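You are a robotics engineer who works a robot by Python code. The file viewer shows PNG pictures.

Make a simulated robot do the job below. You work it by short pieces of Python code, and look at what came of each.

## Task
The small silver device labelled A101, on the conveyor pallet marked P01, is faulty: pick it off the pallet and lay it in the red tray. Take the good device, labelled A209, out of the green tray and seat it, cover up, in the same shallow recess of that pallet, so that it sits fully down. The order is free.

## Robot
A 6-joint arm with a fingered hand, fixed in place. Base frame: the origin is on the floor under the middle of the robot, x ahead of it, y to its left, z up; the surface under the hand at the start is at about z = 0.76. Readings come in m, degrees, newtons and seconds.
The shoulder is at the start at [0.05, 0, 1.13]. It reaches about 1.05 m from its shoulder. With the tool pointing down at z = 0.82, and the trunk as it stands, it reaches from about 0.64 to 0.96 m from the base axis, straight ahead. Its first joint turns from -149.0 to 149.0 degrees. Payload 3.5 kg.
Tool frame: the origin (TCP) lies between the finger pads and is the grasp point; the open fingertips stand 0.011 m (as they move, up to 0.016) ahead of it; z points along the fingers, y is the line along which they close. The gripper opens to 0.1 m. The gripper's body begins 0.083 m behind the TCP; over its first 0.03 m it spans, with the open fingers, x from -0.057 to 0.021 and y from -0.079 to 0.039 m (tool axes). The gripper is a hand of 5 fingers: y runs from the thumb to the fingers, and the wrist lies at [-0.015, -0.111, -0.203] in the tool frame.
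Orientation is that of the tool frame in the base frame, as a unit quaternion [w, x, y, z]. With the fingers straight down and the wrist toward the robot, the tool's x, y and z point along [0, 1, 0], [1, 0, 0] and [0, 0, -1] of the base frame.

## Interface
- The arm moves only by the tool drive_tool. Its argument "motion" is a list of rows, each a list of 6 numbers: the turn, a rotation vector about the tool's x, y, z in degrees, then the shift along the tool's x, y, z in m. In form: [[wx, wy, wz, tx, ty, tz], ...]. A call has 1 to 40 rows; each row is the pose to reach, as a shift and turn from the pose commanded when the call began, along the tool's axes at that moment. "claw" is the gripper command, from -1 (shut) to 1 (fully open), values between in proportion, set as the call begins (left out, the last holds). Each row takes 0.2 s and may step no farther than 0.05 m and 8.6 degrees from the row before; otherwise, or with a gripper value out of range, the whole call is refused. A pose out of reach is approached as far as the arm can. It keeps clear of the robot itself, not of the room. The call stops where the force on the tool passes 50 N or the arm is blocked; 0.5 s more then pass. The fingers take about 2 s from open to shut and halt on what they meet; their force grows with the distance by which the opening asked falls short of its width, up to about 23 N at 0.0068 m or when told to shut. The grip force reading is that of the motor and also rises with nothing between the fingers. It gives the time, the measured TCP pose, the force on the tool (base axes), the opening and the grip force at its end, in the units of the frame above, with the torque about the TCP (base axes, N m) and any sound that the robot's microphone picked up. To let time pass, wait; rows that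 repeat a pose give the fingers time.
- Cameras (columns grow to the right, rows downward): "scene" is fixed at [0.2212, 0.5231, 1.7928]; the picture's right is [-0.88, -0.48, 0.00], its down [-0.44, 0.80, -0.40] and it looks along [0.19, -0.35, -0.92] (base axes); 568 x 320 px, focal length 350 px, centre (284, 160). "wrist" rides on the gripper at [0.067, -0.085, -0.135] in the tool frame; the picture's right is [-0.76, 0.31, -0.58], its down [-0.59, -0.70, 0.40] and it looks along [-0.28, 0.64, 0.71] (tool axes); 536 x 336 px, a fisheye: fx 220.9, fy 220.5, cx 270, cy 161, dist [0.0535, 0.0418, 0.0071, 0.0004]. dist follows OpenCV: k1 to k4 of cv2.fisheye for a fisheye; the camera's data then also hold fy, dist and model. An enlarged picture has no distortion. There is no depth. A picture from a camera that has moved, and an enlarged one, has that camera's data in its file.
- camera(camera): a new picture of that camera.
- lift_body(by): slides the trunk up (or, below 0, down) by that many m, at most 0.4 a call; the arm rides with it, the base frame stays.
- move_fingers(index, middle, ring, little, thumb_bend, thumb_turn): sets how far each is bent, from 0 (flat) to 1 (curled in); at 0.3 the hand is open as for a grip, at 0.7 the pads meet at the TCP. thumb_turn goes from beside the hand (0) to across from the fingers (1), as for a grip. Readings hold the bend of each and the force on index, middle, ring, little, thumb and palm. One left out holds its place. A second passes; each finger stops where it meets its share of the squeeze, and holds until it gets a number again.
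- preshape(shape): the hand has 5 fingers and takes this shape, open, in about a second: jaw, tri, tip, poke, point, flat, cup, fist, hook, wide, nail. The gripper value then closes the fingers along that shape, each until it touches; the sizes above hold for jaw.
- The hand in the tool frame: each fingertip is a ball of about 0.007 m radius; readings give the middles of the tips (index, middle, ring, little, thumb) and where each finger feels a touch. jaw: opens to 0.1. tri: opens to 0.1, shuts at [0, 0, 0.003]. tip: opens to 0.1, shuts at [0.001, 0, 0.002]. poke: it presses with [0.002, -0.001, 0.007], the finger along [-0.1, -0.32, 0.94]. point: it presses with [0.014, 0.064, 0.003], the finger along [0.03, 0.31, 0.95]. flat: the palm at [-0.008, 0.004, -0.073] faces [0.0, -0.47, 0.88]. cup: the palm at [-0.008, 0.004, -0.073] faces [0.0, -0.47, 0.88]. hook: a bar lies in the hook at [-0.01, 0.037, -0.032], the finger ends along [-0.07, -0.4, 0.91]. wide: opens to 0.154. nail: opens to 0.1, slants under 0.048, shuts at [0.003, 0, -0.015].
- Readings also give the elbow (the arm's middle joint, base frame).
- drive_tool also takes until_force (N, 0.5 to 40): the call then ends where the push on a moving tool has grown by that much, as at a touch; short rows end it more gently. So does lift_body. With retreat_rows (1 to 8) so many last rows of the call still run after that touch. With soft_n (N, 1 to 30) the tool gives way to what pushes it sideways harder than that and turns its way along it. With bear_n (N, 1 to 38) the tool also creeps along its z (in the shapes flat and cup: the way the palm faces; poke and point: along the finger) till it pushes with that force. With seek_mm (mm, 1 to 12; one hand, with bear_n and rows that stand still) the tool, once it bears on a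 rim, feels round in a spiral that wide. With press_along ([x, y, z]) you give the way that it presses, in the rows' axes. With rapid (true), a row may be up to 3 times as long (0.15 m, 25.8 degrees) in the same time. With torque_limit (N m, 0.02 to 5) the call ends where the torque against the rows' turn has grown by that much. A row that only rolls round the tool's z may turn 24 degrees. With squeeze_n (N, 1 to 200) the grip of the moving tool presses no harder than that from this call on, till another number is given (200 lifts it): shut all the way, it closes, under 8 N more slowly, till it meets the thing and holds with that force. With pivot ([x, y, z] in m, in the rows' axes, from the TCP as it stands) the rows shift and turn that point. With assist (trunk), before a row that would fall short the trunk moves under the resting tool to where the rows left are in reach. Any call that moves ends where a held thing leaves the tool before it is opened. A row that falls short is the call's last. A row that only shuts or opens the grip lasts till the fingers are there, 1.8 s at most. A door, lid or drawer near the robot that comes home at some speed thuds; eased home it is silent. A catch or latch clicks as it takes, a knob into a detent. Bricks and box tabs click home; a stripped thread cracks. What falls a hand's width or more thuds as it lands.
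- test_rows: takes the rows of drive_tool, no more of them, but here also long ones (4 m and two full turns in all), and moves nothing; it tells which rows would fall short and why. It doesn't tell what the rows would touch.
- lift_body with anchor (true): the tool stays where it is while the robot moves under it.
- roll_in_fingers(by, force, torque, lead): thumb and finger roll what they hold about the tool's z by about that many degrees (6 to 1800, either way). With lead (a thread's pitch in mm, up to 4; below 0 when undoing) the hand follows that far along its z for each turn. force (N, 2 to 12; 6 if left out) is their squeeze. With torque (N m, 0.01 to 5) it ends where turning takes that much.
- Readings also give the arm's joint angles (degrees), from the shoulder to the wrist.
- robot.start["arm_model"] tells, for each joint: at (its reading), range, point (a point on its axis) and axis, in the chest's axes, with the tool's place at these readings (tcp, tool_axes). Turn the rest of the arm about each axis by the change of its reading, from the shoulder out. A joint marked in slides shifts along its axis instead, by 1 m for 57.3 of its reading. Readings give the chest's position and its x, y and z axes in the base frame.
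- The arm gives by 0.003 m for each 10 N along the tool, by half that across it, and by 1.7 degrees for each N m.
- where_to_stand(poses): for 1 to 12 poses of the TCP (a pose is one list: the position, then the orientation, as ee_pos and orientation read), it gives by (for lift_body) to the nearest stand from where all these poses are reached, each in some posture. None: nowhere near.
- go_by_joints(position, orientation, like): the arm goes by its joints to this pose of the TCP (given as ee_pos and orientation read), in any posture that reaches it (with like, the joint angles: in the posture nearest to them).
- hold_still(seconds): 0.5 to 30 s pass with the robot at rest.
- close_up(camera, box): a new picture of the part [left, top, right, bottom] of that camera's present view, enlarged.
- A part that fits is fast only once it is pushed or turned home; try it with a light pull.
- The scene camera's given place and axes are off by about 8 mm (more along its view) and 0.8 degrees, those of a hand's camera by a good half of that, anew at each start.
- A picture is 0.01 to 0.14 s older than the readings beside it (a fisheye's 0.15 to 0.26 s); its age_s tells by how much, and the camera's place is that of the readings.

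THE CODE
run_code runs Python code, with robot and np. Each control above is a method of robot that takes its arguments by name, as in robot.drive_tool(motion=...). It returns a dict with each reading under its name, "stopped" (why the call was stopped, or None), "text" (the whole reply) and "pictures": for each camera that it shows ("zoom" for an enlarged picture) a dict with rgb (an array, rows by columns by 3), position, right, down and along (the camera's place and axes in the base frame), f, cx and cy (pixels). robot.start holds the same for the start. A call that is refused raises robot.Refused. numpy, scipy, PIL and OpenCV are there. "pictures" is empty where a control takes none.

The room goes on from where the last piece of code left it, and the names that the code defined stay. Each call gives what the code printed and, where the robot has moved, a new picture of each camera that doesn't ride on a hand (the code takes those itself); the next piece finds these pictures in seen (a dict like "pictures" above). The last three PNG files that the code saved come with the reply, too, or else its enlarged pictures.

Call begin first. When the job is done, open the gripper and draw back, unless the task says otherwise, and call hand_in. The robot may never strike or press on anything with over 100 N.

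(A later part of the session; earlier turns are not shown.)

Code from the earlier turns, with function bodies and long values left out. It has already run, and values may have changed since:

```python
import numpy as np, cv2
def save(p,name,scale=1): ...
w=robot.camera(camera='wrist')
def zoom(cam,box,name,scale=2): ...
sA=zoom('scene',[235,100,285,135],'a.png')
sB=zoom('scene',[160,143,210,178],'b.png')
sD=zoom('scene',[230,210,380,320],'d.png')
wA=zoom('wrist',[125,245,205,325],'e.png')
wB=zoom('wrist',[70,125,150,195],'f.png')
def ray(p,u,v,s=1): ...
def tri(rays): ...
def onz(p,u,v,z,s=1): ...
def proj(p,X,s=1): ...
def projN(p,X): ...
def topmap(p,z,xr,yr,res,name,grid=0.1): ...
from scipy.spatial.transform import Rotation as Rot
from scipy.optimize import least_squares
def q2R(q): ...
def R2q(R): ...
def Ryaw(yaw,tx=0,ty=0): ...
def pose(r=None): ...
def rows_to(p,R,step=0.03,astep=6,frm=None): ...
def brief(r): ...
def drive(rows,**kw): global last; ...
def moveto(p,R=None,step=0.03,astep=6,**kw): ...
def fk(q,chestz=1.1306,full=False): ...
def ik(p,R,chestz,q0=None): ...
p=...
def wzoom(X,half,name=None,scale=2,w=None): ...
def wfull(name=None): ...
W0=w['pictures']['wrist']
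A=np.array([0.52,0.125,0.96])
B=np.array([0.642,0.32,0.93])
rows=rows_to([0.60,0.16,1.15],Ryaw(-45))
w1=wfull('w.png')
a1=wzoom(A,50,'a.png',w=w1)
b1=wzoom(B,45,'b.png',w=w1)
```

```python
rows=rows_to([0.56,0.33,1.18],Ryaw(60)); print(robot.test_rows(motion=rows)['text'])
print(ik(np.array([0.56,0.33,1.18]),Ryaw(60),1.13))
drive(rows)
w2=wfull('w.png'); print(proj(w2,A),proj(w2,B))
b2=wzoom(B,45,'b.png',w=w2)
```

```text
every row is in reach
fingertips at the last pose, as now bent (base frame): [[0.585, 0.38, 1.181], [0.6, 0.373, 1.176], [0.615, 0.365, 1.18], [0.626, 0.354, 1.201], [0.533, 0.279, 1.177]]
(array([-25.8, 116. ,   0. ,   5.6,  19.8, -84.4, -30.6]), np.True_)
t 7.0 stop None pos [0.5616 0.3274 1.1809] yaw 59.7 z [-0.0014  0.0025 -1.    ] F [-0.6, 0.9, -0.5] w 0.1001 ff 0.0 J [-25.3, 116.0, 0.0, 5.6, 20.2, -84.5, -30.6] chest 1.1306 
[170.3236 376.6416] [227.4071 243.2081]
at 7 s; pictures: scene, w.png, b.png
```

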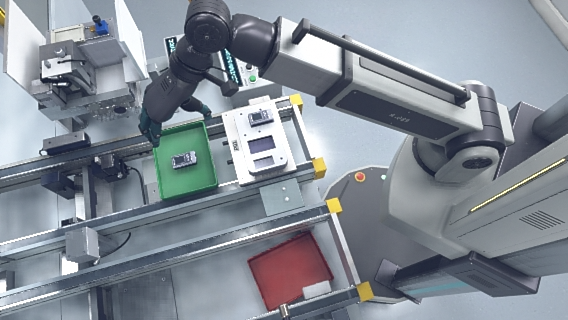

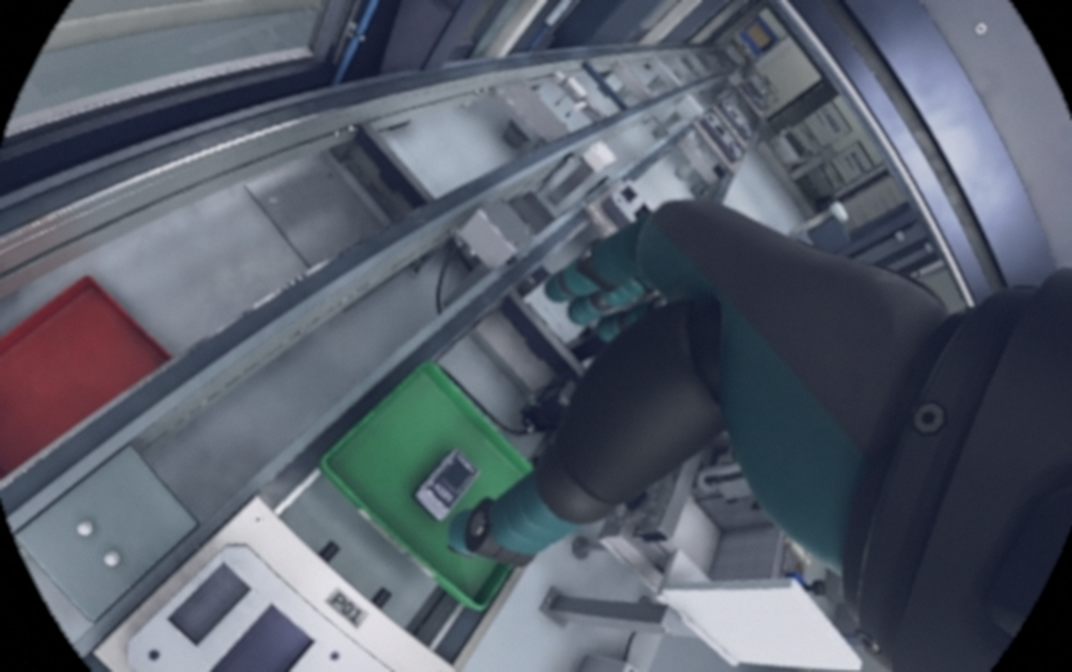

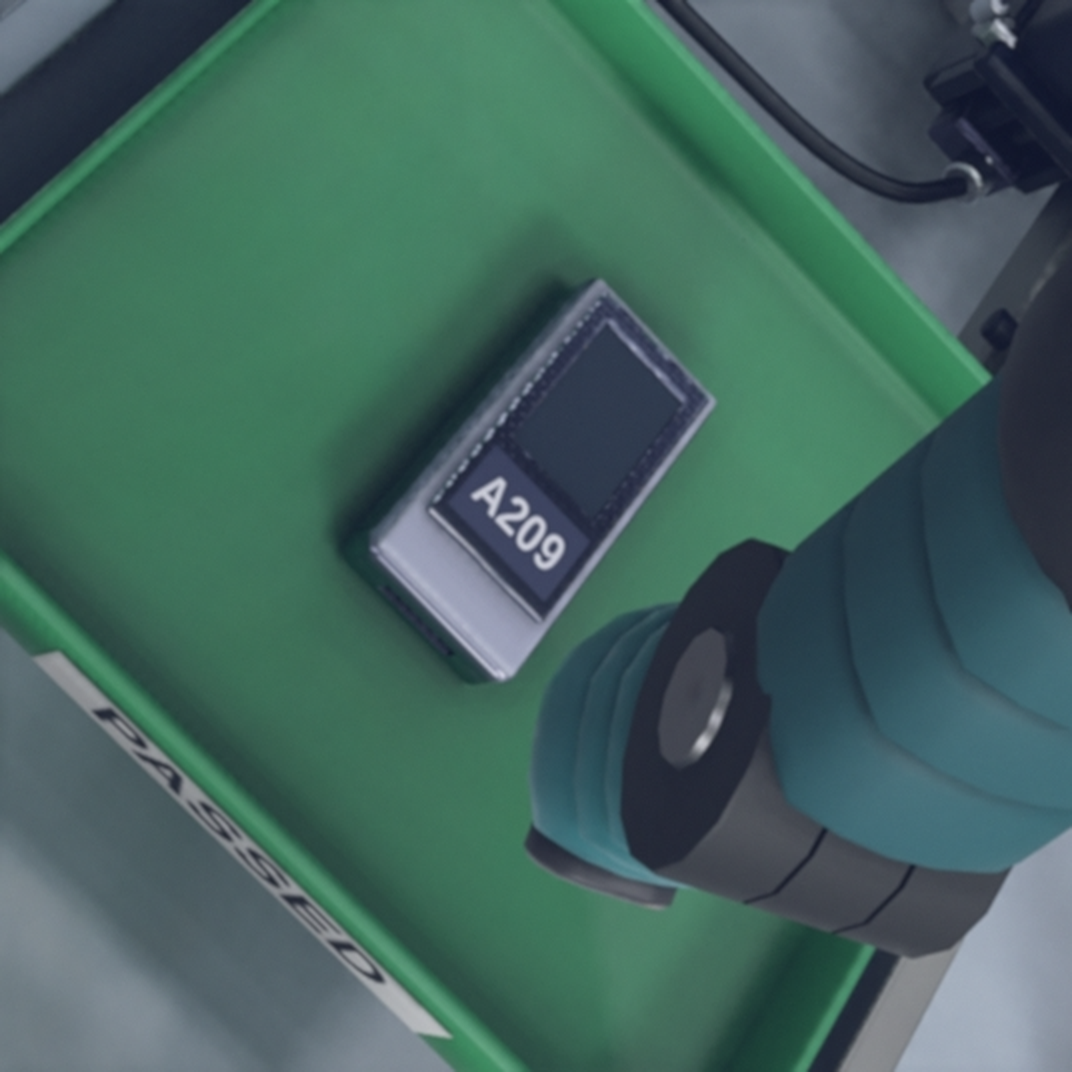

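```python
c2=wzoom([0.47,0.2,0.95],45,'a.png',w=w2)
tp=np.array([0.44,0.40,1.18]); tR=Ryaw(90)
rows=rows_to(tp,tR); print(robot.test_rows(motion=rows)['text'])
print(ik(tp,tR,1.13))
drive(rows)
w3=wfull('w.png'); RT=np.array([0.26,0.42,0.78]); print(proj(w3,RT),proj(w3,B))
```

```text
every row is in reach
fingertips at the last pose, as now bent (base frame): [[0.434, 0.457, 1.18], [0.451, 0.459, 1.176], [0.468, 0.459, 1.18], [0.483, 0.455, 1.201], [0.441, 0.344, 1.177]]
(array([-35.5, 116.9,   0. ,   4.5,  29.3, -92.9, -46.7]), np.True_)
t 8.8 stop None pos [0.4375 0.4011 1.1809] yaw 90.2 z [ 0.  0. -1.] F [0.0, -0.3, 0.5] w 0.1001 ff 0.0 J [-35.5, 117.0, 0.0, 4.4, 29.6, -93.0, -46.8] chest 1.1286 
[107.0005 194.0084] [260.7144 326.2184]
at 9 s; pictures: scene, a.png, w.png
```

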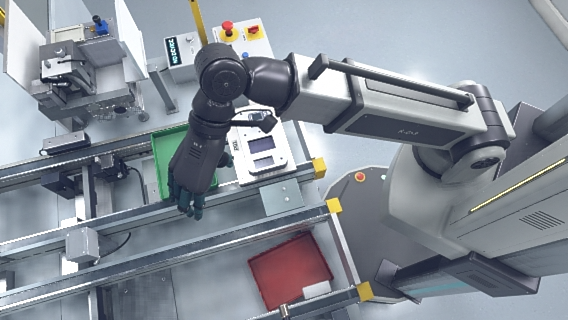

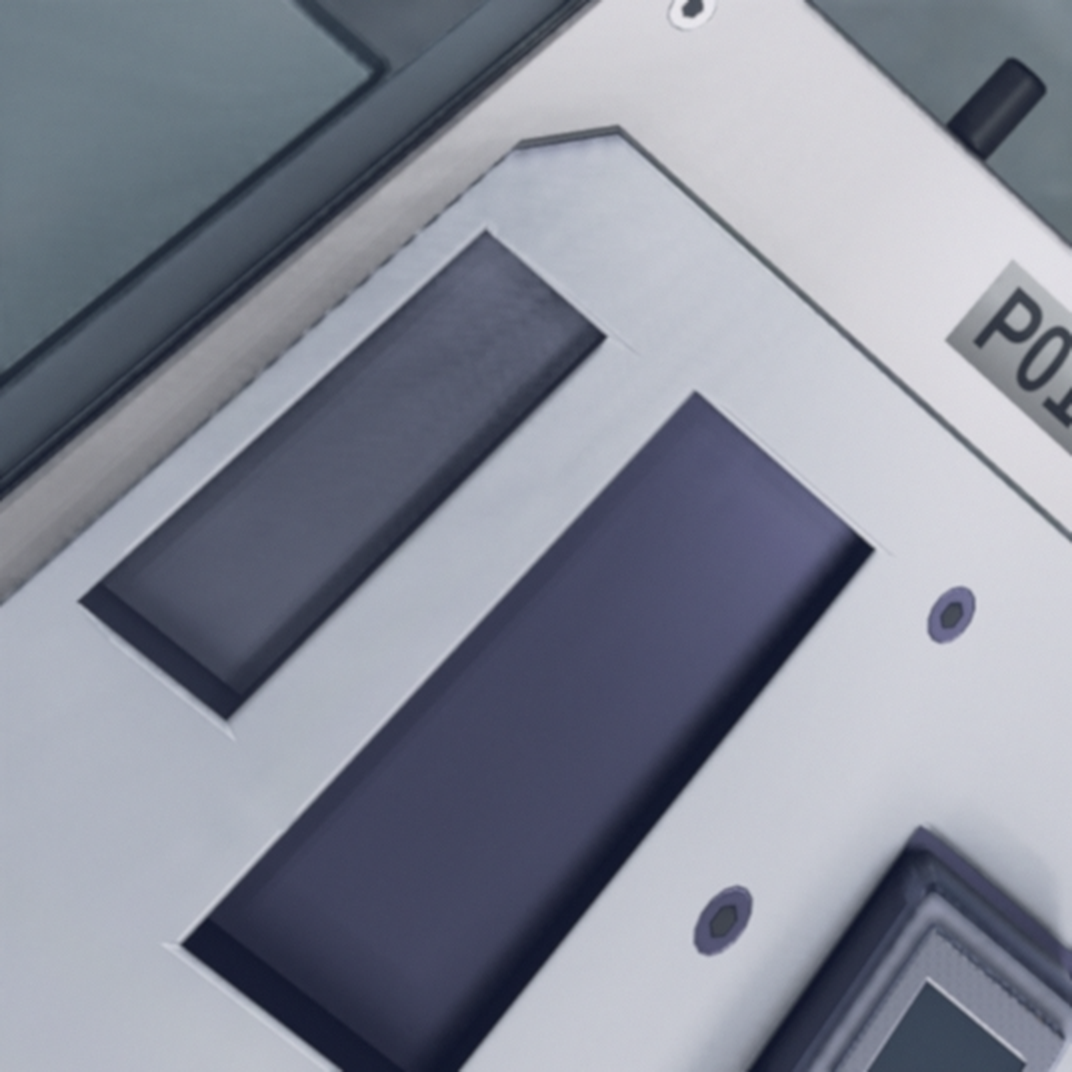

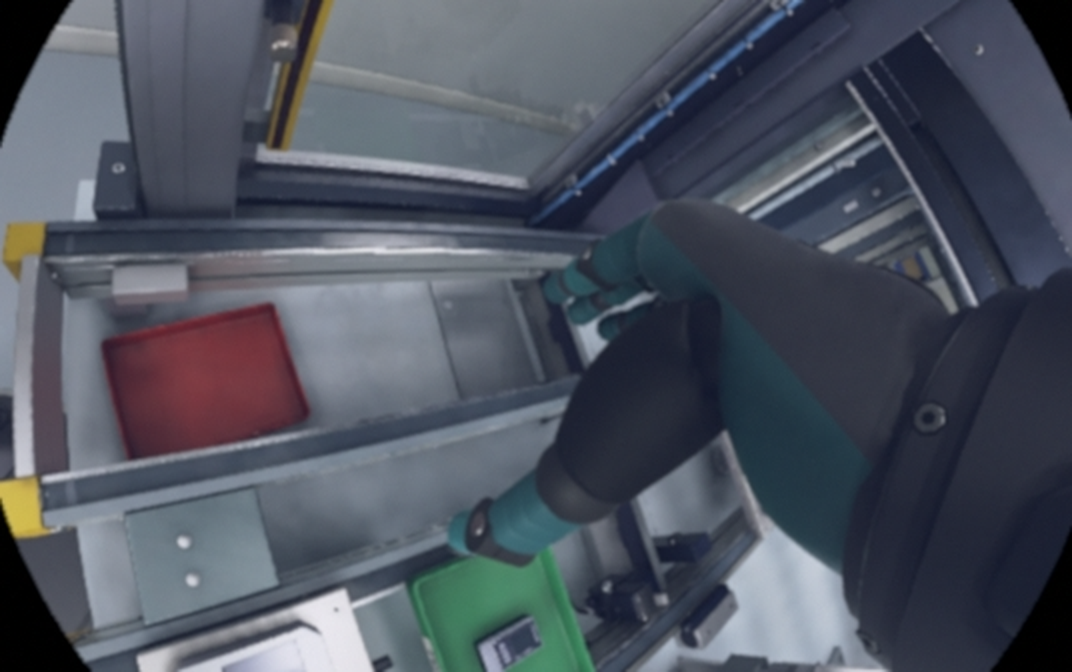

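```python
r3=wzoom(RT,85,'a.png',w=w3)
r=robot.close_up(camera='wrist',box=[40,0,180,140]); r3b=r['pictures']['zoom']; r3b['tool']=pose(); save(r3b,'b.png',2)
h3=zoom('scene',[150,40,310,230],'c.png'); h3['tool']=pose()
```

```text
at 9 s; pictures: a.png, b.png, c.png
```

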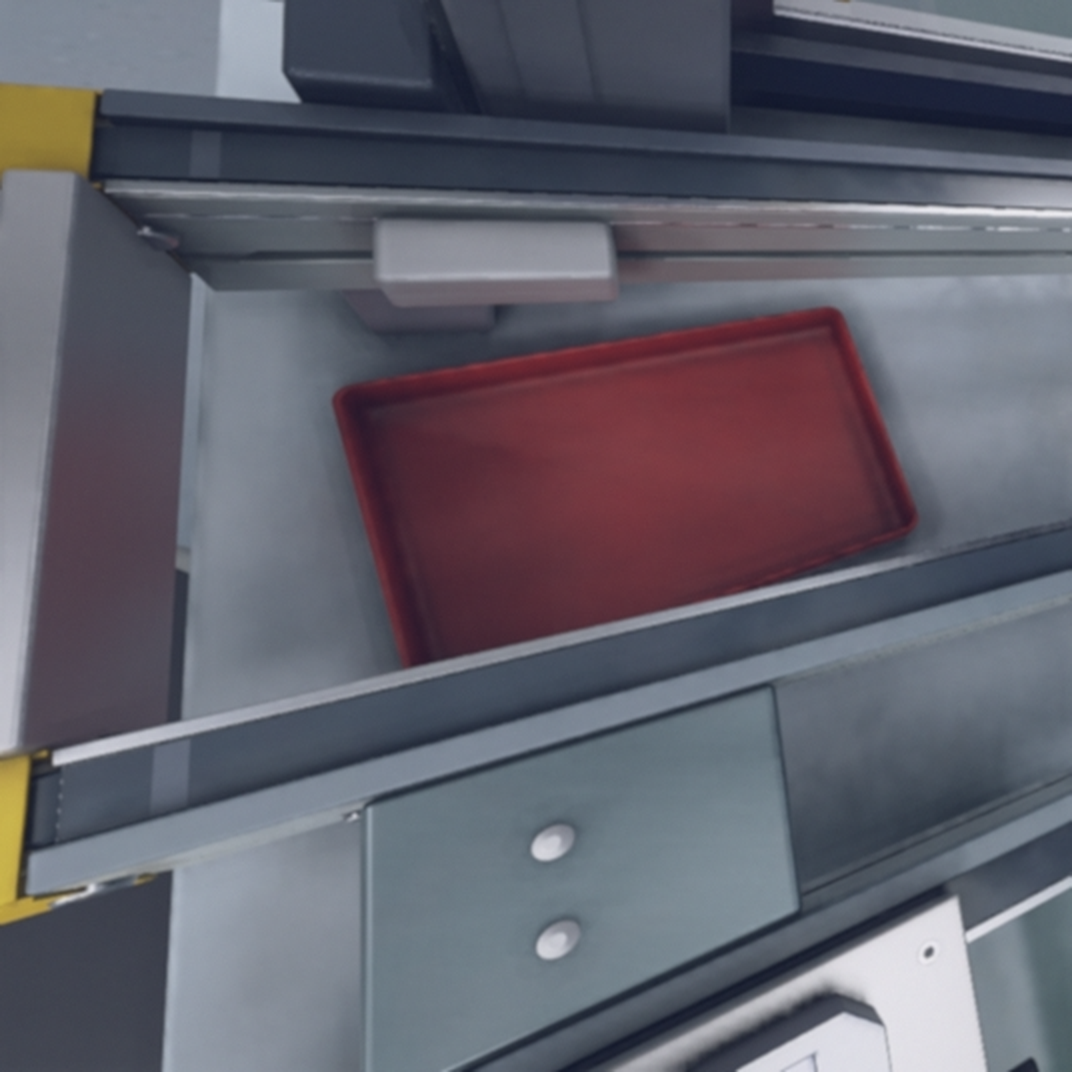

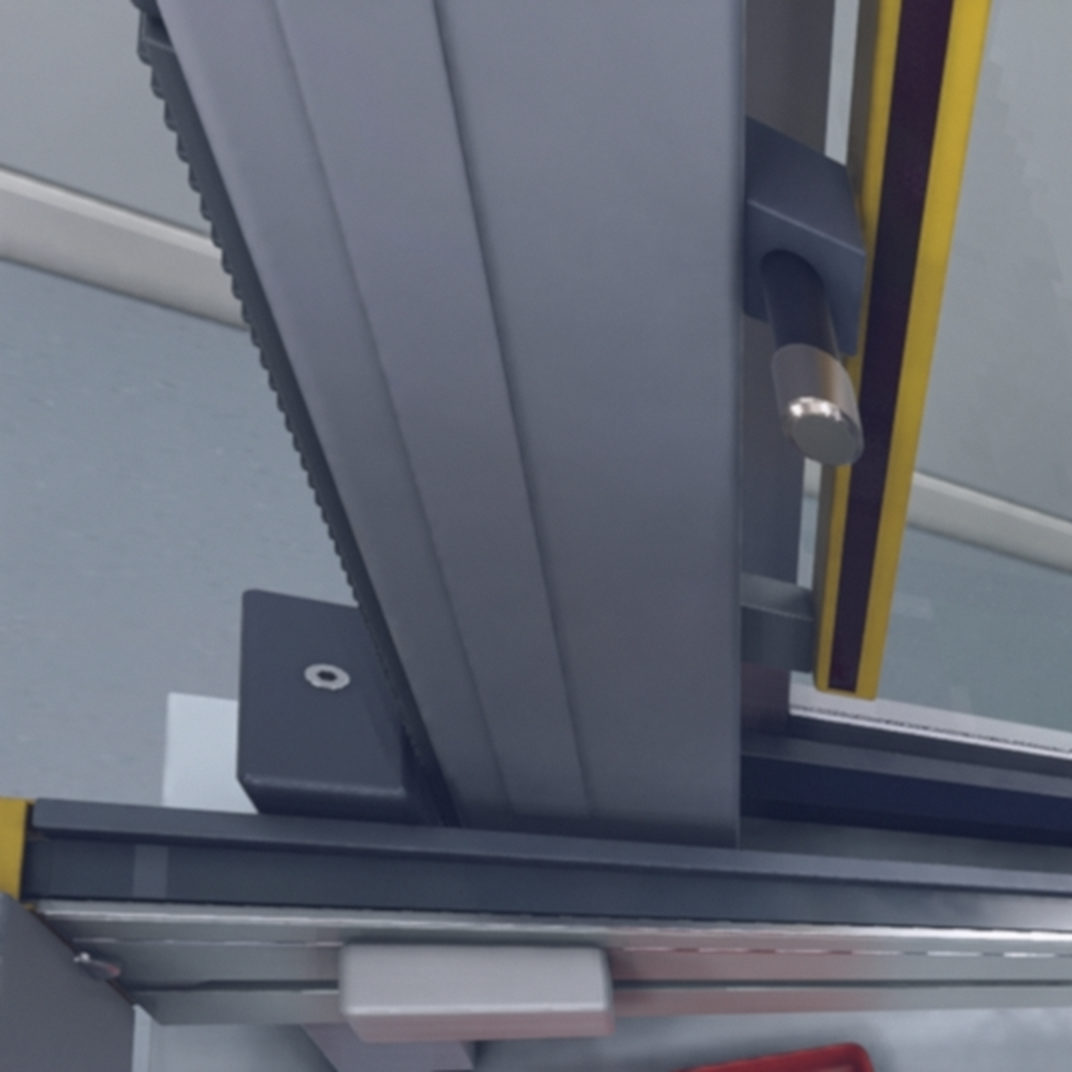

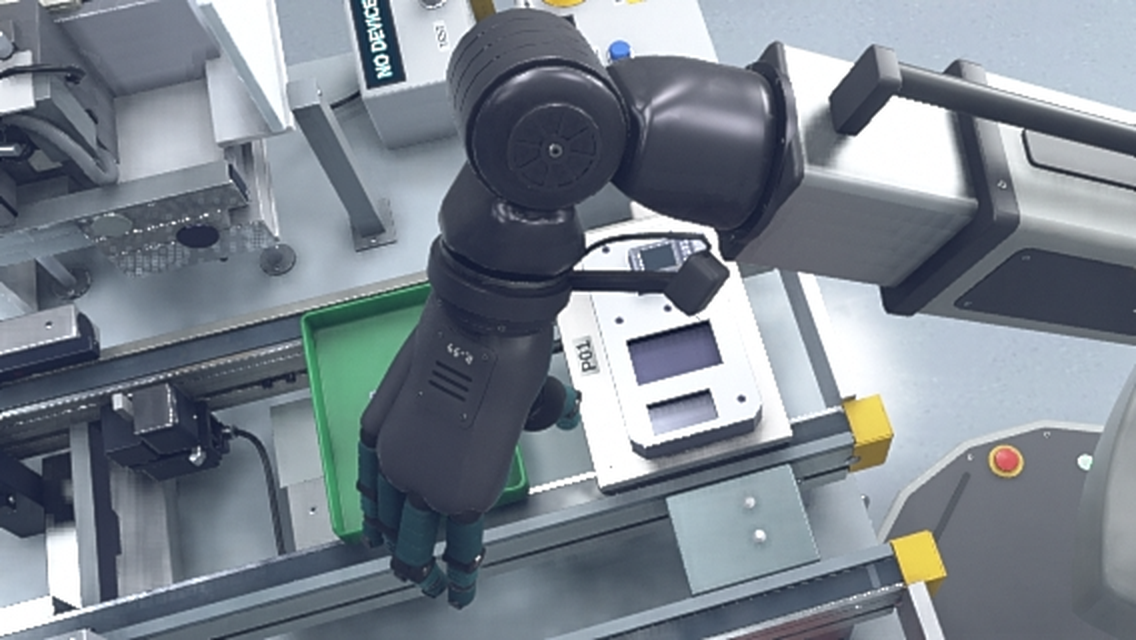

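```python
tp=np.array([0.56,0.10,1.10]); tR=Ryaw(10)
print(ik(tp,tR,1.13),ik(tp,tR,0.92))
tp0=np.array([0.63,0.14,1.14])
print(ik(tp0,tR,1.13),ik(tp0,tR,0.92))
rows=rows_to(tp0,tR); print(robot.test_rows(motion=rows)['text'])
drive(rows)
last=robot.lift_body(by=-0.10,anchor=True); brief(last)
```

```text
(array([ -9.2, 112.9,   0. ,  -2.1,   0.4, -75.9,  -0.7]), False) (array([ -9.3, 133.1,   0. ,   4.6,   0.4, -96.1,  -0.6]), np.True_)
(array([-12.6, 113.7,   0. ,   2.8,  -1.6, -76.7,   2.4]), np.True_) (array([-12.6, 131.1,   0. ,   9.4,  -1.6, -94.1,   1.9]), np.True_)
every row is in reach
fingertips at the last pose, as now bent (base frame): [[0.686, 0.156, 1.139], [0.691, 0.139, 1.135], [0.694, 0.123, 1.139], [0.693, 0.107, 1.16], [0.576, 0.13, 1.136]]
t 12.3 stop None pos [0.6314 0.1428 1.1376] yaw 10.1 z [-0.0028 -0.0002 -1.    ] F [0.0, 0.7, 0.1] w 0.1001 ff 0.0 J [-12.6, 113.3, 0.0, 3.0, -1.4, -76.6, 2.4] chest 1.1286 
t 14.5 stop None pos [0.6334 0.1424 1.1389] yaw 10.1 z [-0.0028 -0.0002 -1.    ] F [0.9, -0.3, -1.2] w 0.1001 ff 0.2 J [-12.6, 122.6, 0.0, 5.7, -1.4, -85.8, 2.1] chest 1.03
at 14 s; pictures: scene
```

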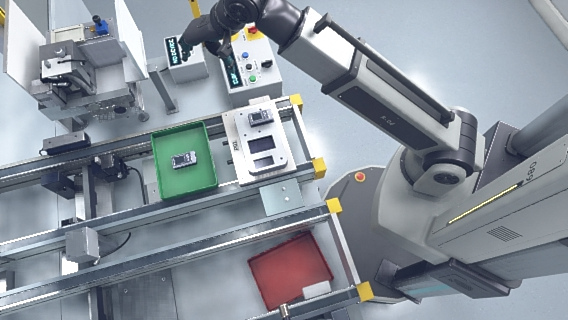

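```python
last=robot.lift_body(by=-0.11); brief(last)
tp=np.array([0.57,0.06,1.06]); tR=Ryaw(10)
print(ik(tp,tR,0.92))
rows=rows_to(tp,tR); print(robot.test_rows(motion=rows)['text'])
drive(rows)
w4=wfull('w.png'); print(proj(w4,A),proj(w4,B))
a4=wzoom(A,62,'a.png',w=w4)
```

```text
t 16.3 stop None pos [0.6312 0.142  1.028 ] yaw 10.1 z [-0.0028 -0.0002 -1.    ] F [0.2, -0.3, 0.0] w 0.1001 ff 0.0 J [-12.6, 122.3, 0.0, 5.6, -1.4, -85.5, 2.1] chest 0.9229 
(array([ -3.6, 129.6,   0. ,   3.3,   3.8, -92.8,  -5. ]), np.True_)
every row is in reach
fingertips at the last pose, as now bent (base frame): [[0.623, 0.076, 1.059], [0.628, 0.06, 1.055], [0.631, 0.043, 1.059], [0.63, 0.027, 1.08], [0.513, 0.051, 1.056]]
t 17.7 stop None pos [0.5705 0.0628 1.06  ] yaw 10.1 z [ 0.0013  0.0015 -1.    ] F [0.0, 0.4, -0.4] w 0.1001 ff 0.1 J [-3.6, 129.2, 0.0, 3.3, 4.0, -92.4, -5.0] chest 0.9228 
[144.0214 220.0898] [116.8514  66.3743]
at 18 s; pictures: scene, w.png, a.png
```

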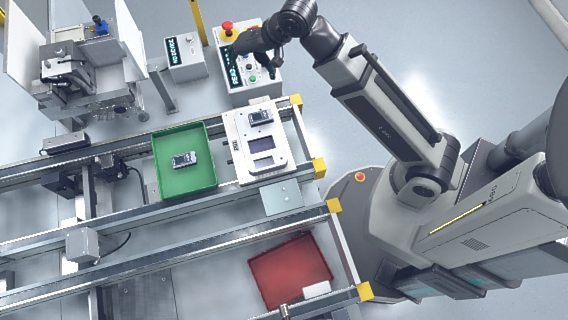

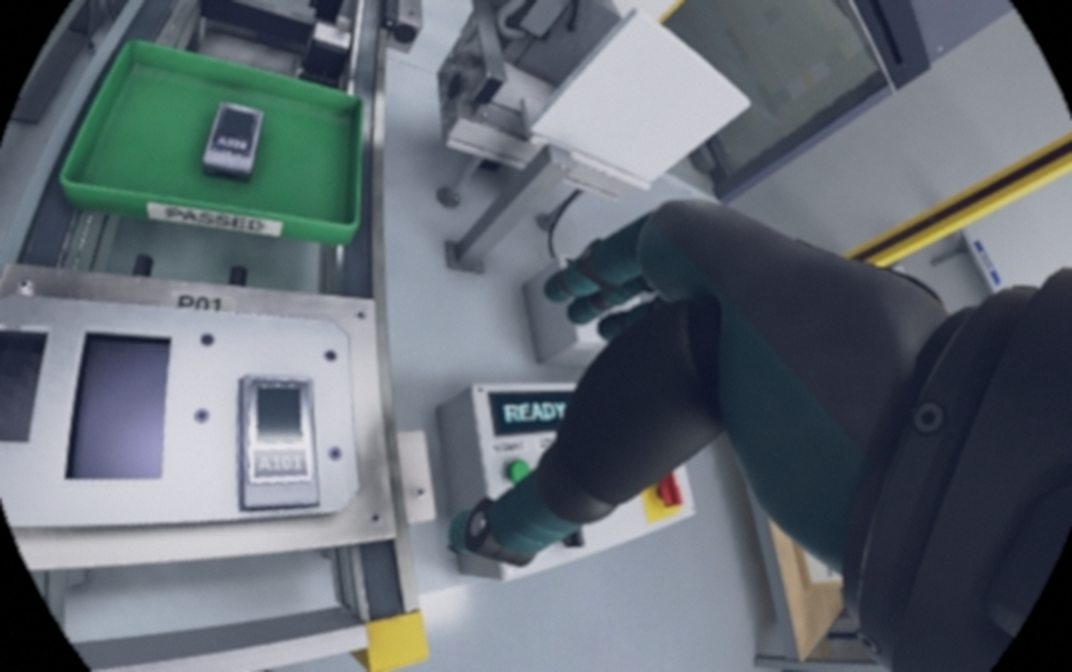

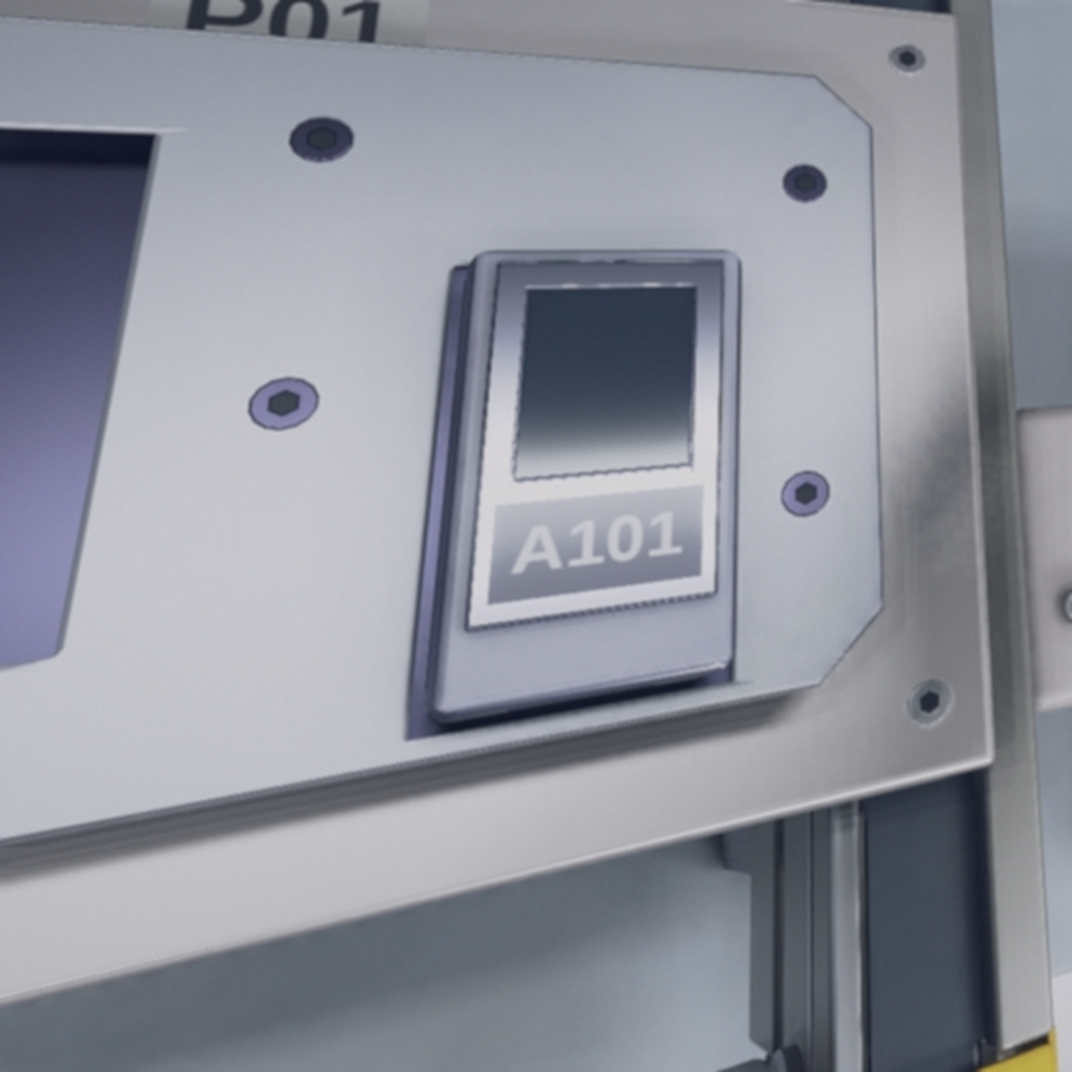

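```python
tp=np.array([0.515,0.185,1.025]); tR=Ryaw(-45)
print(ik(tp,tR,0.92))
rows=rows_to(tp,tR); print(robot.test_rows(motion=rows)['text'])
drive(rows)
w5=wfull('w.png'); print(proj(w5,A),proj(w5,B))
a5=wzoom(A,62,'a.png',w=w5)
tp=np.array([0.53,0.21,1.025]); tR=Ryaw(-75)
print(ik(tp,tR,0.92))
rows=rows_to(tp,tR); print(robot.test_rows(motion=rows)['text'])
```

```text
(array([ -33.9,  124.2,    0. ,    3.9,  -39.2, -110.6,   60.2]), np.True_)
every row is in reach
fingertips at the last pose, as now bent (base frame): [[0.558, 0.148, 1.024], [0.547, 0.135, 1.02], [0.535, 0.123, 1.024], [0.522, 0.115, 1.045], [0.474, 0.224, 1.021]]
t 20.2 stop None pos [0.5153 0.1809 1.023 ] yaw -45.2 z [ 0.0026 -0.0011 -1.    ] F [1.5, 0.1, 0.0] w 0.1001 ff 0.0 J [-33.3, 123.9, 0.0, 3.6, -39.0, -110.2, 60.2] chest 0.9228 
[271.9478 204.3558] [ 70.8044 128.6549]
(array([ -35.6,  119.8,    0. ,    8. ,  -43.9, -125.5,   86.1]), False)
would fall short: row 3, 4, 5 (row 3: joint 5 at its end (1 is at the shoulder); short by 0.008 m and 7.0 degrees; the last pose is in reach with the trunk moved by 0.15 m; with assist the robot looks for a place from which the rows are in reach)
fingertips at the last pose, as now bent (base frame): [[0.55, 0.161, 1.026], [0.534, 0.154, 1.022], [0.518, 0.15, 1.026], [0.502, 0.15, 1.047], [0.515, 0.268, 1.023]]
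at 20 s; pictures: scene, w.png, a.png
```

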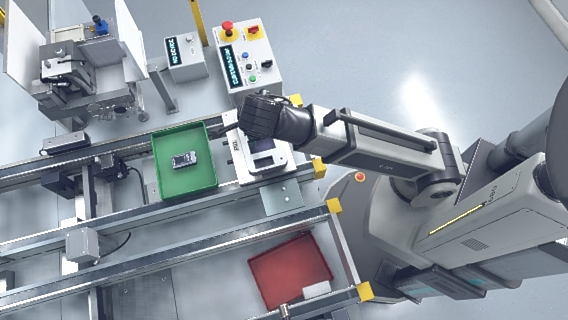

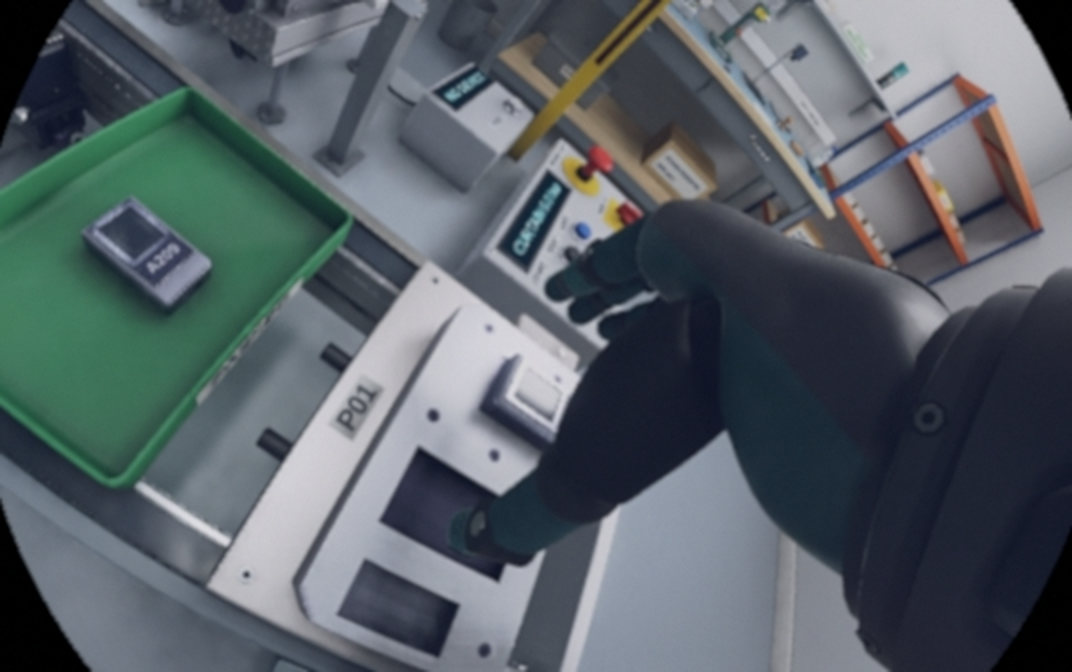

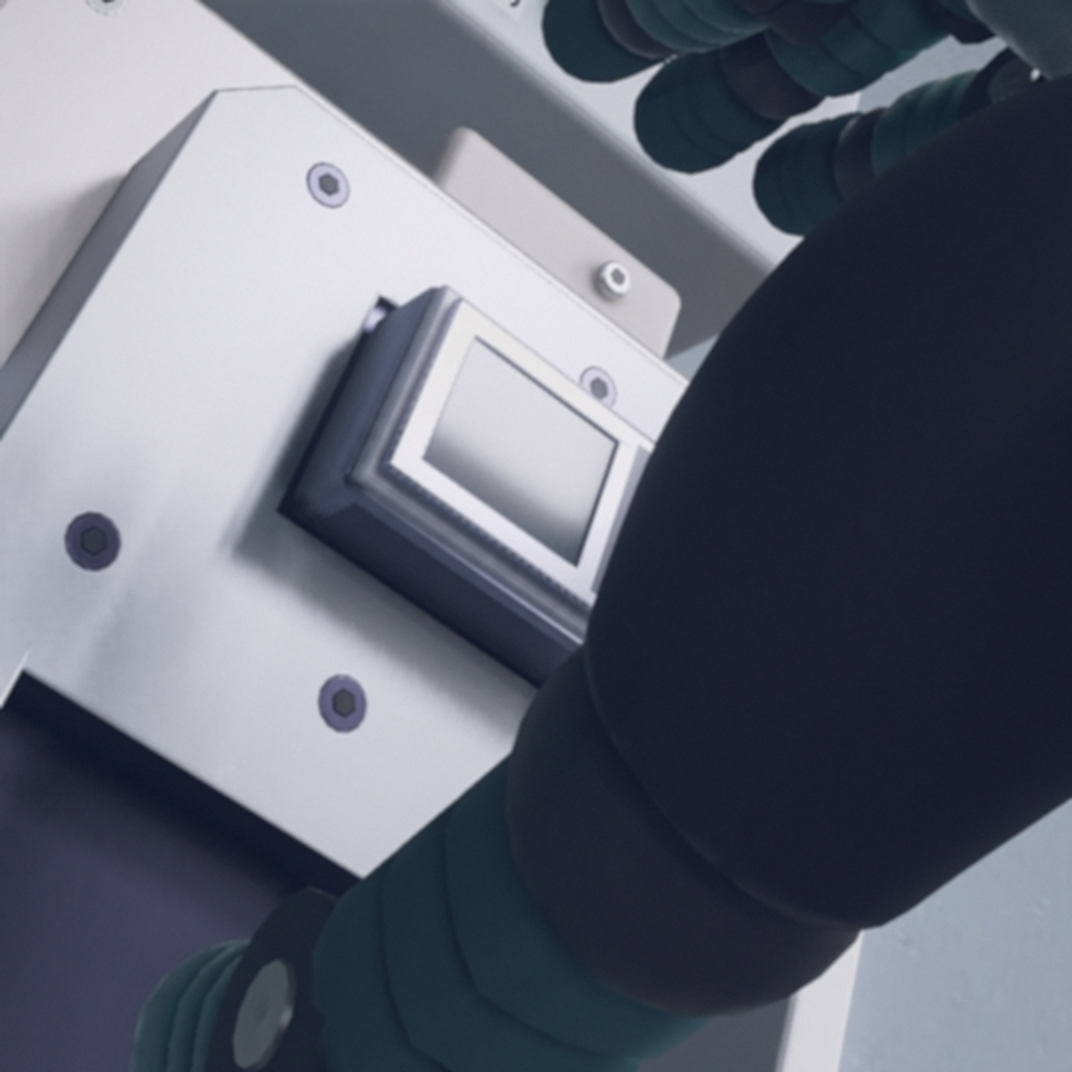

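```python
b5=wzoom(B,50,'b.png',w=w5)
OBS={
'sA':(sA,{'A_TL':(436,385),'A_TR':(401,265),'A_BR':(580,222),'A_BL':(615,341),'s1':(226,259),'s2':(576,173),'s3':(560,577),'bs':(763,79),'recTL':(402,509),'recTR':(338,294),'recBL':(833,402)}),
'wA':(wA,{'A_TL':(471,350),'A_TR':(634,285),'A_BR':(666,475),'A_BL':(503,552),'s1':(709,82),'s2':(775,428),'s3':(250,515),'s4':(213,221),'bs':(933,558),'recTL':(375,312),'recTR':(660,203),'recBL':(447,808),'bigTR':(55,278),'bigBR':(111,833)}),
'a1':(a1,{'A_TL':(471,468),'A_BL':(602,534),'s1':(427,174),'s3':(404,664),'s4':(194,566),'recTL':(360,497),'recTR':(469,269),'recBL':(672,655),'bigTR':(128,698),'bigBR':(501,861)}),
'c2':(c2,{'A_TL':(928,979),'s3':(723,920),'s4':(951,614),'recTL':(920,826),'bigTR':(875,549),'bigTL':(695,390),'bigBL':(181,945),'bs2':(692,8)}),
'a4':(a4,{'A_TL':(526,288),'A_TR':(697,286),'A_BR':(692,466),'A_BL':(514,479),'s1':(805,183),'s2':(805,493),'s3':(284,403),'s4':(321,139),'bs':(929,702),'recTL':(452,267),'recBL':(406,740),'recBR':(733,682),'bigTR':(157,134),'bigBR':(61,655)}),
'a5':(a5,{'A_TL':(423,457),'A_TR':(476,336),'A_BR':(619,441),'A_BL':(578,566),'s1':(328,185),'s2':(598,386),'s3':(343,703),'s4':(93,541),'recTL':(278,511),'recTR':(380,295),'bigTR':(23,669)}),
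'sB':(sB,{'B_TL':(384,394),'B_TR':(358,265),'B_BR':(543,217),'B_BL':(570,346)}),
'wB':(wB,{'B_TL':(441,380),'B_TR':(612,378),'B_BR':(628,522),'B_BL':(455,530)}),
'b1':(b1,{'B_TL':(435,412),'B_TR':(566,308),'B_BR':(718,379),'B_BL':(604,484)}),
'b2':(b2,{'B_TL':(610,320),'B_TR':(685,400),'B_BR':(590,522),'B_BL':(511,433)}),
'r3':(r3,{'bs2':(929,952),'red3':(336,392),'red4':(836,308),'red1':(916,524),'blk1':(377,278),'blk2':(613,275),'bolt1':(552,841),'bolt2':(558,938),'pl1':(366,806),'pl2':(774,684),'pl3':(799,909)}),
'sD':(sD,{'red1':(234,294),'red3':(737,401),'red4':(356,589),'blk1':(707,409),'blk2':(554,455)}),
}
sE=zoom('scene',[230,165,350,235],'c.png')
```

```text
at 20 s; pictures: b.png, c.png
```

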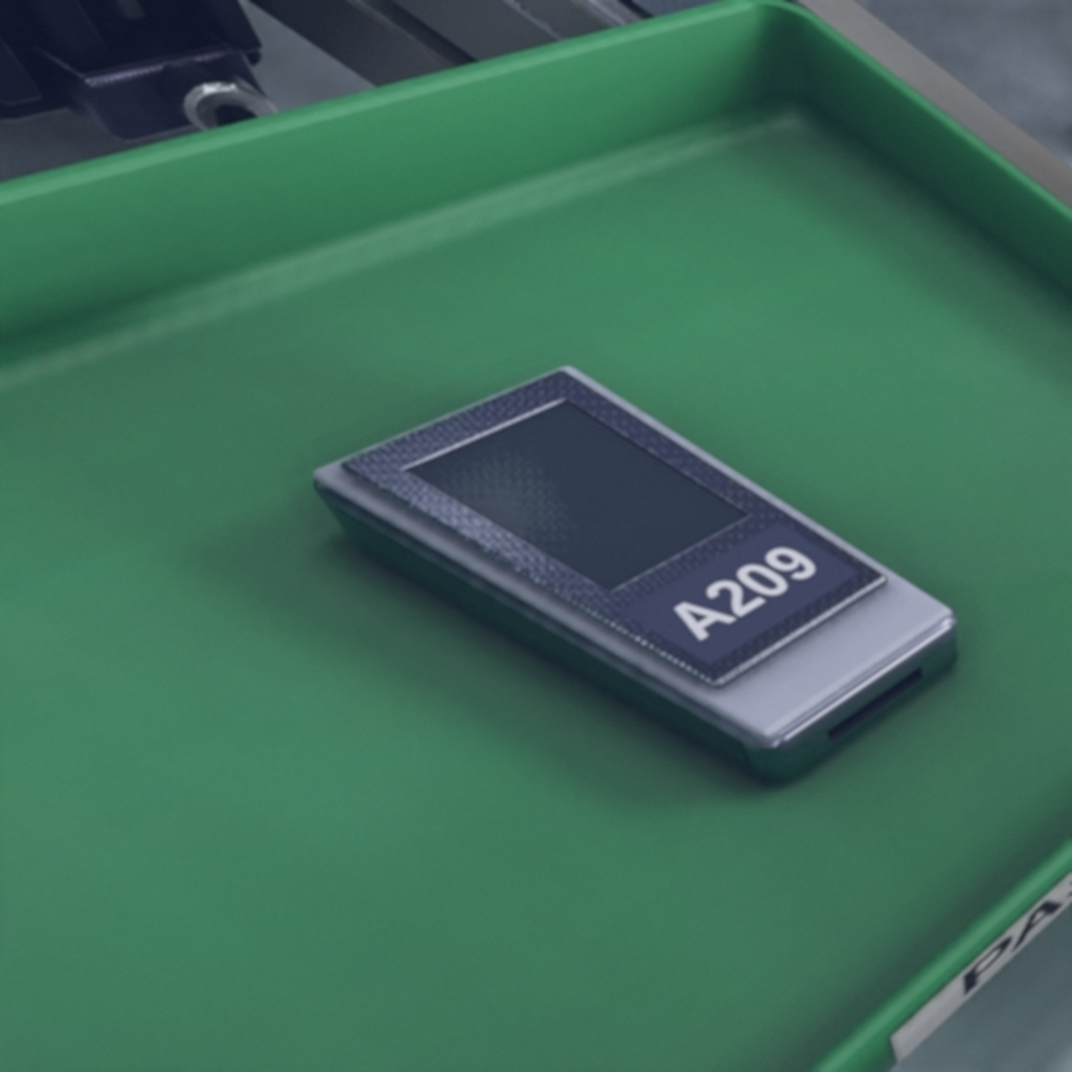

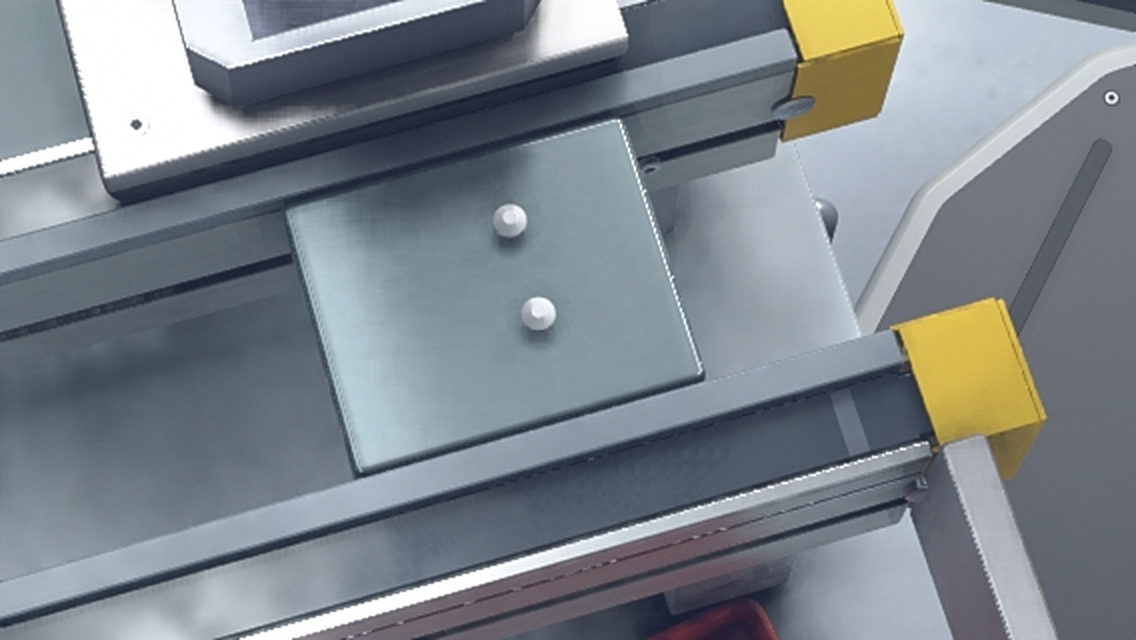

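```python
OBS['b5']=(b5,{'B_TL':(404,469),'B_TR':(566,399),'B_BR':(752,516),'B_BL':(609,591)})
OBS['sE']=(sE,{'bs2':(136,124),'bolt1':(538,312),'bolt2':(509,219),'pl1':(703,375),'pl2':(358,472),'pl3':(287,209),'seamN':(857,455)})
OBS['r3'][1].update({'seamN':(173,743),'seamF':(205,176)})
OBS['sD'][1].update({'seamF':(821,470)})
def corr(p,cw,cs):
    q=dict(p)
    M=np.stack([p['right'],p['down'],p['along']],1)
    U,_,Vt=np.linalg.svd(M); M=U@Vt
    if 'tool' in p and abs(p['position'][2]-1.7928)>1e-3:
        Rt=p['tool'][1]
        dR=Rt@Rot.from_rotvec(cw[3:6]).as_matrix()@Rt.T
        q['position']=p['position']+Rt@cw[:3]
    else:
        dR=Rot.from_rotvec(cs[3:6]).as_matrix(); q['position']=p['position']+cs[:3]
    M=dR@M; q['right'],q['down'],q['along']=M[:,0],M[:,1],M[:,2]
    return q
def bundle(OBS,verbose=True):
    names=sorted({n for k,(p,o) in OBS.items() for n in o})
    names=[n for n in names if sum(n in o for p,o in OBS.values())>=2]
    X0=np.array([tri([ray(p,*o[n],2) for p,o in OBS.values() if n in o])[0] for n in names])
    keys=list(OBS)
    # group wrist views by tool pose
    gid={}; 
    for k in keys:
        p=OBS[k][0]
        if abs(p['position'][2]-1.7928)>1e-3: gid[k]=tuple(np.round(p['position'],3))
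    groups=sorted(set(gid.values()))
    def f(x,det=False):
        cw,cs=x[:6],x[6:12]; G=x[12:12+6*len(groups)].reshape(-1,6); X=x[12+6*len(groups):].reshape(-1,3); res=[]; D={}
        for k in keys:
            p,o=OBS[k]; c=cw+(G[groups.index(gid[k])] if k in gid else 0); q=corr(p,c,cs)
            for n,uv in o.items():
                if n in names:
                    e=proj(q,X[names.index(n)],2)-np.array(uv); res+=list(e/1.5); D[k,n]=e
        res+=list(cw[:3]/0.004)+list(cw[3:]/0.008)+list(cs[:3]/0.008)+list(cs[3:]/0.014)
        res+=list((G[:,:3]/0.0004).ravel())+list((G[:,3:]/0.0012).ravel())
        return D if det else np.array(res)
    s=least_squares(f,np.r_[np.zeros(12+6*len(groups)),X0.ravel()],loss='soft_l1',x_scale=0.001)
    x=s.x; P=dict(zip(names,x[12+6*len(groups):].reshape(-1,3)))
    C=np.linalg.inv(s.jac.T@s.jac); sd=np.sqrt(np.diag(C))
    if verbose:
        print('cw',x[:3],np.degrees(x[3:6]),'sd',sd[:3]); print('cs',x[6:9],np.degrees(x[9:12]))
        print('G',x[12:12+6*len(groups)].reshape(-1,6)*1000)
        D=f(x,True); print('rms',np.sqrt(np.mean([e@e for e in D.values()])),[(k,np.round(e,1)) for k,e in D.items() if np.linalg.norm(e)>4])
        sp=sd[12+6*len(groups):].reshape(-1,3)
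        for i,n in enumerate(names): print(n,P[n],sp[i])
    return x[:6],x[6:12],P
CW,CS,P=bundle(OBS)
```

```text
cw [-0.0036 -0.0024  0.0003] [ 0.1188 -0.4603  0.2597] sd [0.0008 0.001  0.0037]
cs [0.007  0.0003 0.0017] [0.0029 0.3828 0.1099]
G [[ -0.0346  -0.1949   0.0446   0.3071  -0.4215   0.3124]
 [  0.0467   0.3425   0.5206  -1.0915   0.3711   1.7387]
 [  0.0108   0.0853  -0.03    -0.1094   0.1001   0.4114]
 [ -0.3164  -0.0587   0.0112   0.3615  -1.5687 -12.3729]
 [ -0.0392  -0.3519  -0.545    0.8541  -0.3576   1.0198]
 [  0.2961   0.1415  -0.0174  -0.3983   2.9506  -5.5711]]
rms 1.3945390965002415 [(('a4', 'bigBR'), array([-4. ,  0.3]))]
A_BL [0.5055 0.128  0.9693] [0.0006 0.0005 0.0038]
A_BR [0.5205 0.1126 0.9686] [0.0006 0.0005 0.0038]
A_TL [0.5247 0.1475 0.9695] [0.0006 0.0004 0.0038]
A_TR [0.5398 0.132  0.9689] [0.0006 0.0005 0.0038]
B_BL [0.6363 0.3233 0.9237] [0.0009 0.0007 0.0039]
B_BR [0.6522 0.3077 0.9224] [0.0009 0.0007 0.0039]
B_TL [0.656  0.3428 0.9237] [0.001  0.0007 0.0039]
B_TR [0.6721 0.3275 0.9224] [0.001  0.0007 0.004 ]
bigBR [0.4645 0.1499 0.9505] [0.0006 0.0005 0.0039]
bigTR [0.5138 0.1992 0.9511] [0.0006 0.0004 0.0038]
blk1 [0.1624 0.4063 0.8899] [0.0016 0.0013 0.005 ]
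blk2 [0.2097 0.4529 0.8908] [0.0013 0.0013 0.0049]
bolt1 [0.3476 0.2798 0.913 ] [0.0007 0.001  0.0055]
bolt2 [0.3682 0.2595 0.9135] [0.0007 0.0012 0.0059]
bs [0.5253 0.0517 0.9203] [0.0007 0.0007 0.0041]
bs2 [0.4756 0.2888 0.9216] [0.0007 0.0005 0.0042]
pl1 [0.2985 0.2711 0.9036] [0.0008 0.0011 0.0052]
pl2 [0.3707 0.3441 0.9071] [0.0008 0.0008 0.0052]
pl3 [0.4276 0.2863 0.9073] [0.001 0.001 0.006]
recBL [0.4774 0.1128 0.9513] [0.0006 0.0005 0.0038]
recTL [0.5246 0.16   0.9515] [0.0006 0.0004 0.0038]
recTR [0.5524 0.1322 0.9506] [0.0006 0.0005 0.0038]
red1 [0.3753 0.4539 0.7865] [0.0011 0.0011 0.0064]
red3 [0.1418 0.3808 0.7843] [0.002  0.0014 0.0062]
red4 [0.2591 0.5382 0.7918] [0.0015 0.0016 0.006 ]
s1 [0.5706 0.1356 0.9509] [0.0006 0.0005 0.0038]
s2 [0.5317 0.0967 0.951 ] [0.0007 0.0005 0.0038]
s3 [0.4983 0.1584 0.9512] [0.0006 0.0004 0.0038]
s4 [0.5266 0.1867 0.9512] [0.0006 0.0004 0.0038]
seamF [0.1108 0.406  0.9005] [0.0017 0.0013 0.0048]
seamN [0.2489 0.2691 0.9003] [0.0011 0.0012 0.0053]
at 20 s; pictures: none, as the robot has not moved
```

```python
last=robot.hold_still(seconds=1.0); brief(last)
w5b=wfull(); a5b=wzoom(A,62,None,w=w5b)
for k in ('position','right','down','along','f','cx','cy'): print(k,a5[k],a5b[k])
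g1=cv2.cvtColor(a5['rgb'],cv2.COLOR_RGB2GRAY).astype(np.float32); g2=cv2.cvtColor(a5b['rgb'],cv2.COLOR_RGB2GRAY).astype(np.float32)
for n,uv in OBS['a5'][1].items():
    u,v=int(uv[0]/2),int(uv[1]/2)
    if u<25: continue
    T=g1[v-14:v+15,u-14:u+15]; S=g2[v-24:v+25,u-24:u+25]
    m=cv2.matchTemplate(S,T,cv2.TM_CCOEFF_NORMED); _,mx,_,loc=cv2.minMaxLoc(m); print(n,np.array(loc)-10,round(mx,3))
```

```text
t 21.2 stop None pos [0.5154 0.181  1.0231] yaw -45.1 z [ 0.0018  0.0008 -1.    ] F [-0.2, -1.0, -1.5] w 0.1001 ff 0.0 J [-33.3, 123.9, 0.0, 3.7, -38.9, -110.1, 60.1] chest 0.9228 
position [0.5027 0.2879 1.1577] [0.5028 0.2879 1.1579]
right [-0.3242 -0.7492  0.5776] [-0.3217 -0.7503  0.5775]
down [-0.9116  0.0843 -0.4024] [-0.9123  0.0824 -0.4011]
along [ 0.2528 -0.657  -0.7102] [ 0.2534 -0.6559 -0.711 ]
f 876.4 876.4
cx 263.5 258.9
cy 79.0 79.0
A_TL [ 4 -6] 0.992
A_TR [ 3 -6] 0.982
A_BR [ 2 -8] 0.904
A_BL [ 2 -8] 0.924
s1 [ 2 -6] 0.991
s2 [ 2 -8] 0.979
s3 [ 5 -7] 0.998
s4 [ 5 -5] 0.994
recTL [ 4 -6] 0.998
recTR [ 2 -6] 0.997
at 21 s; pictures: scene, 059_zoom.png
```

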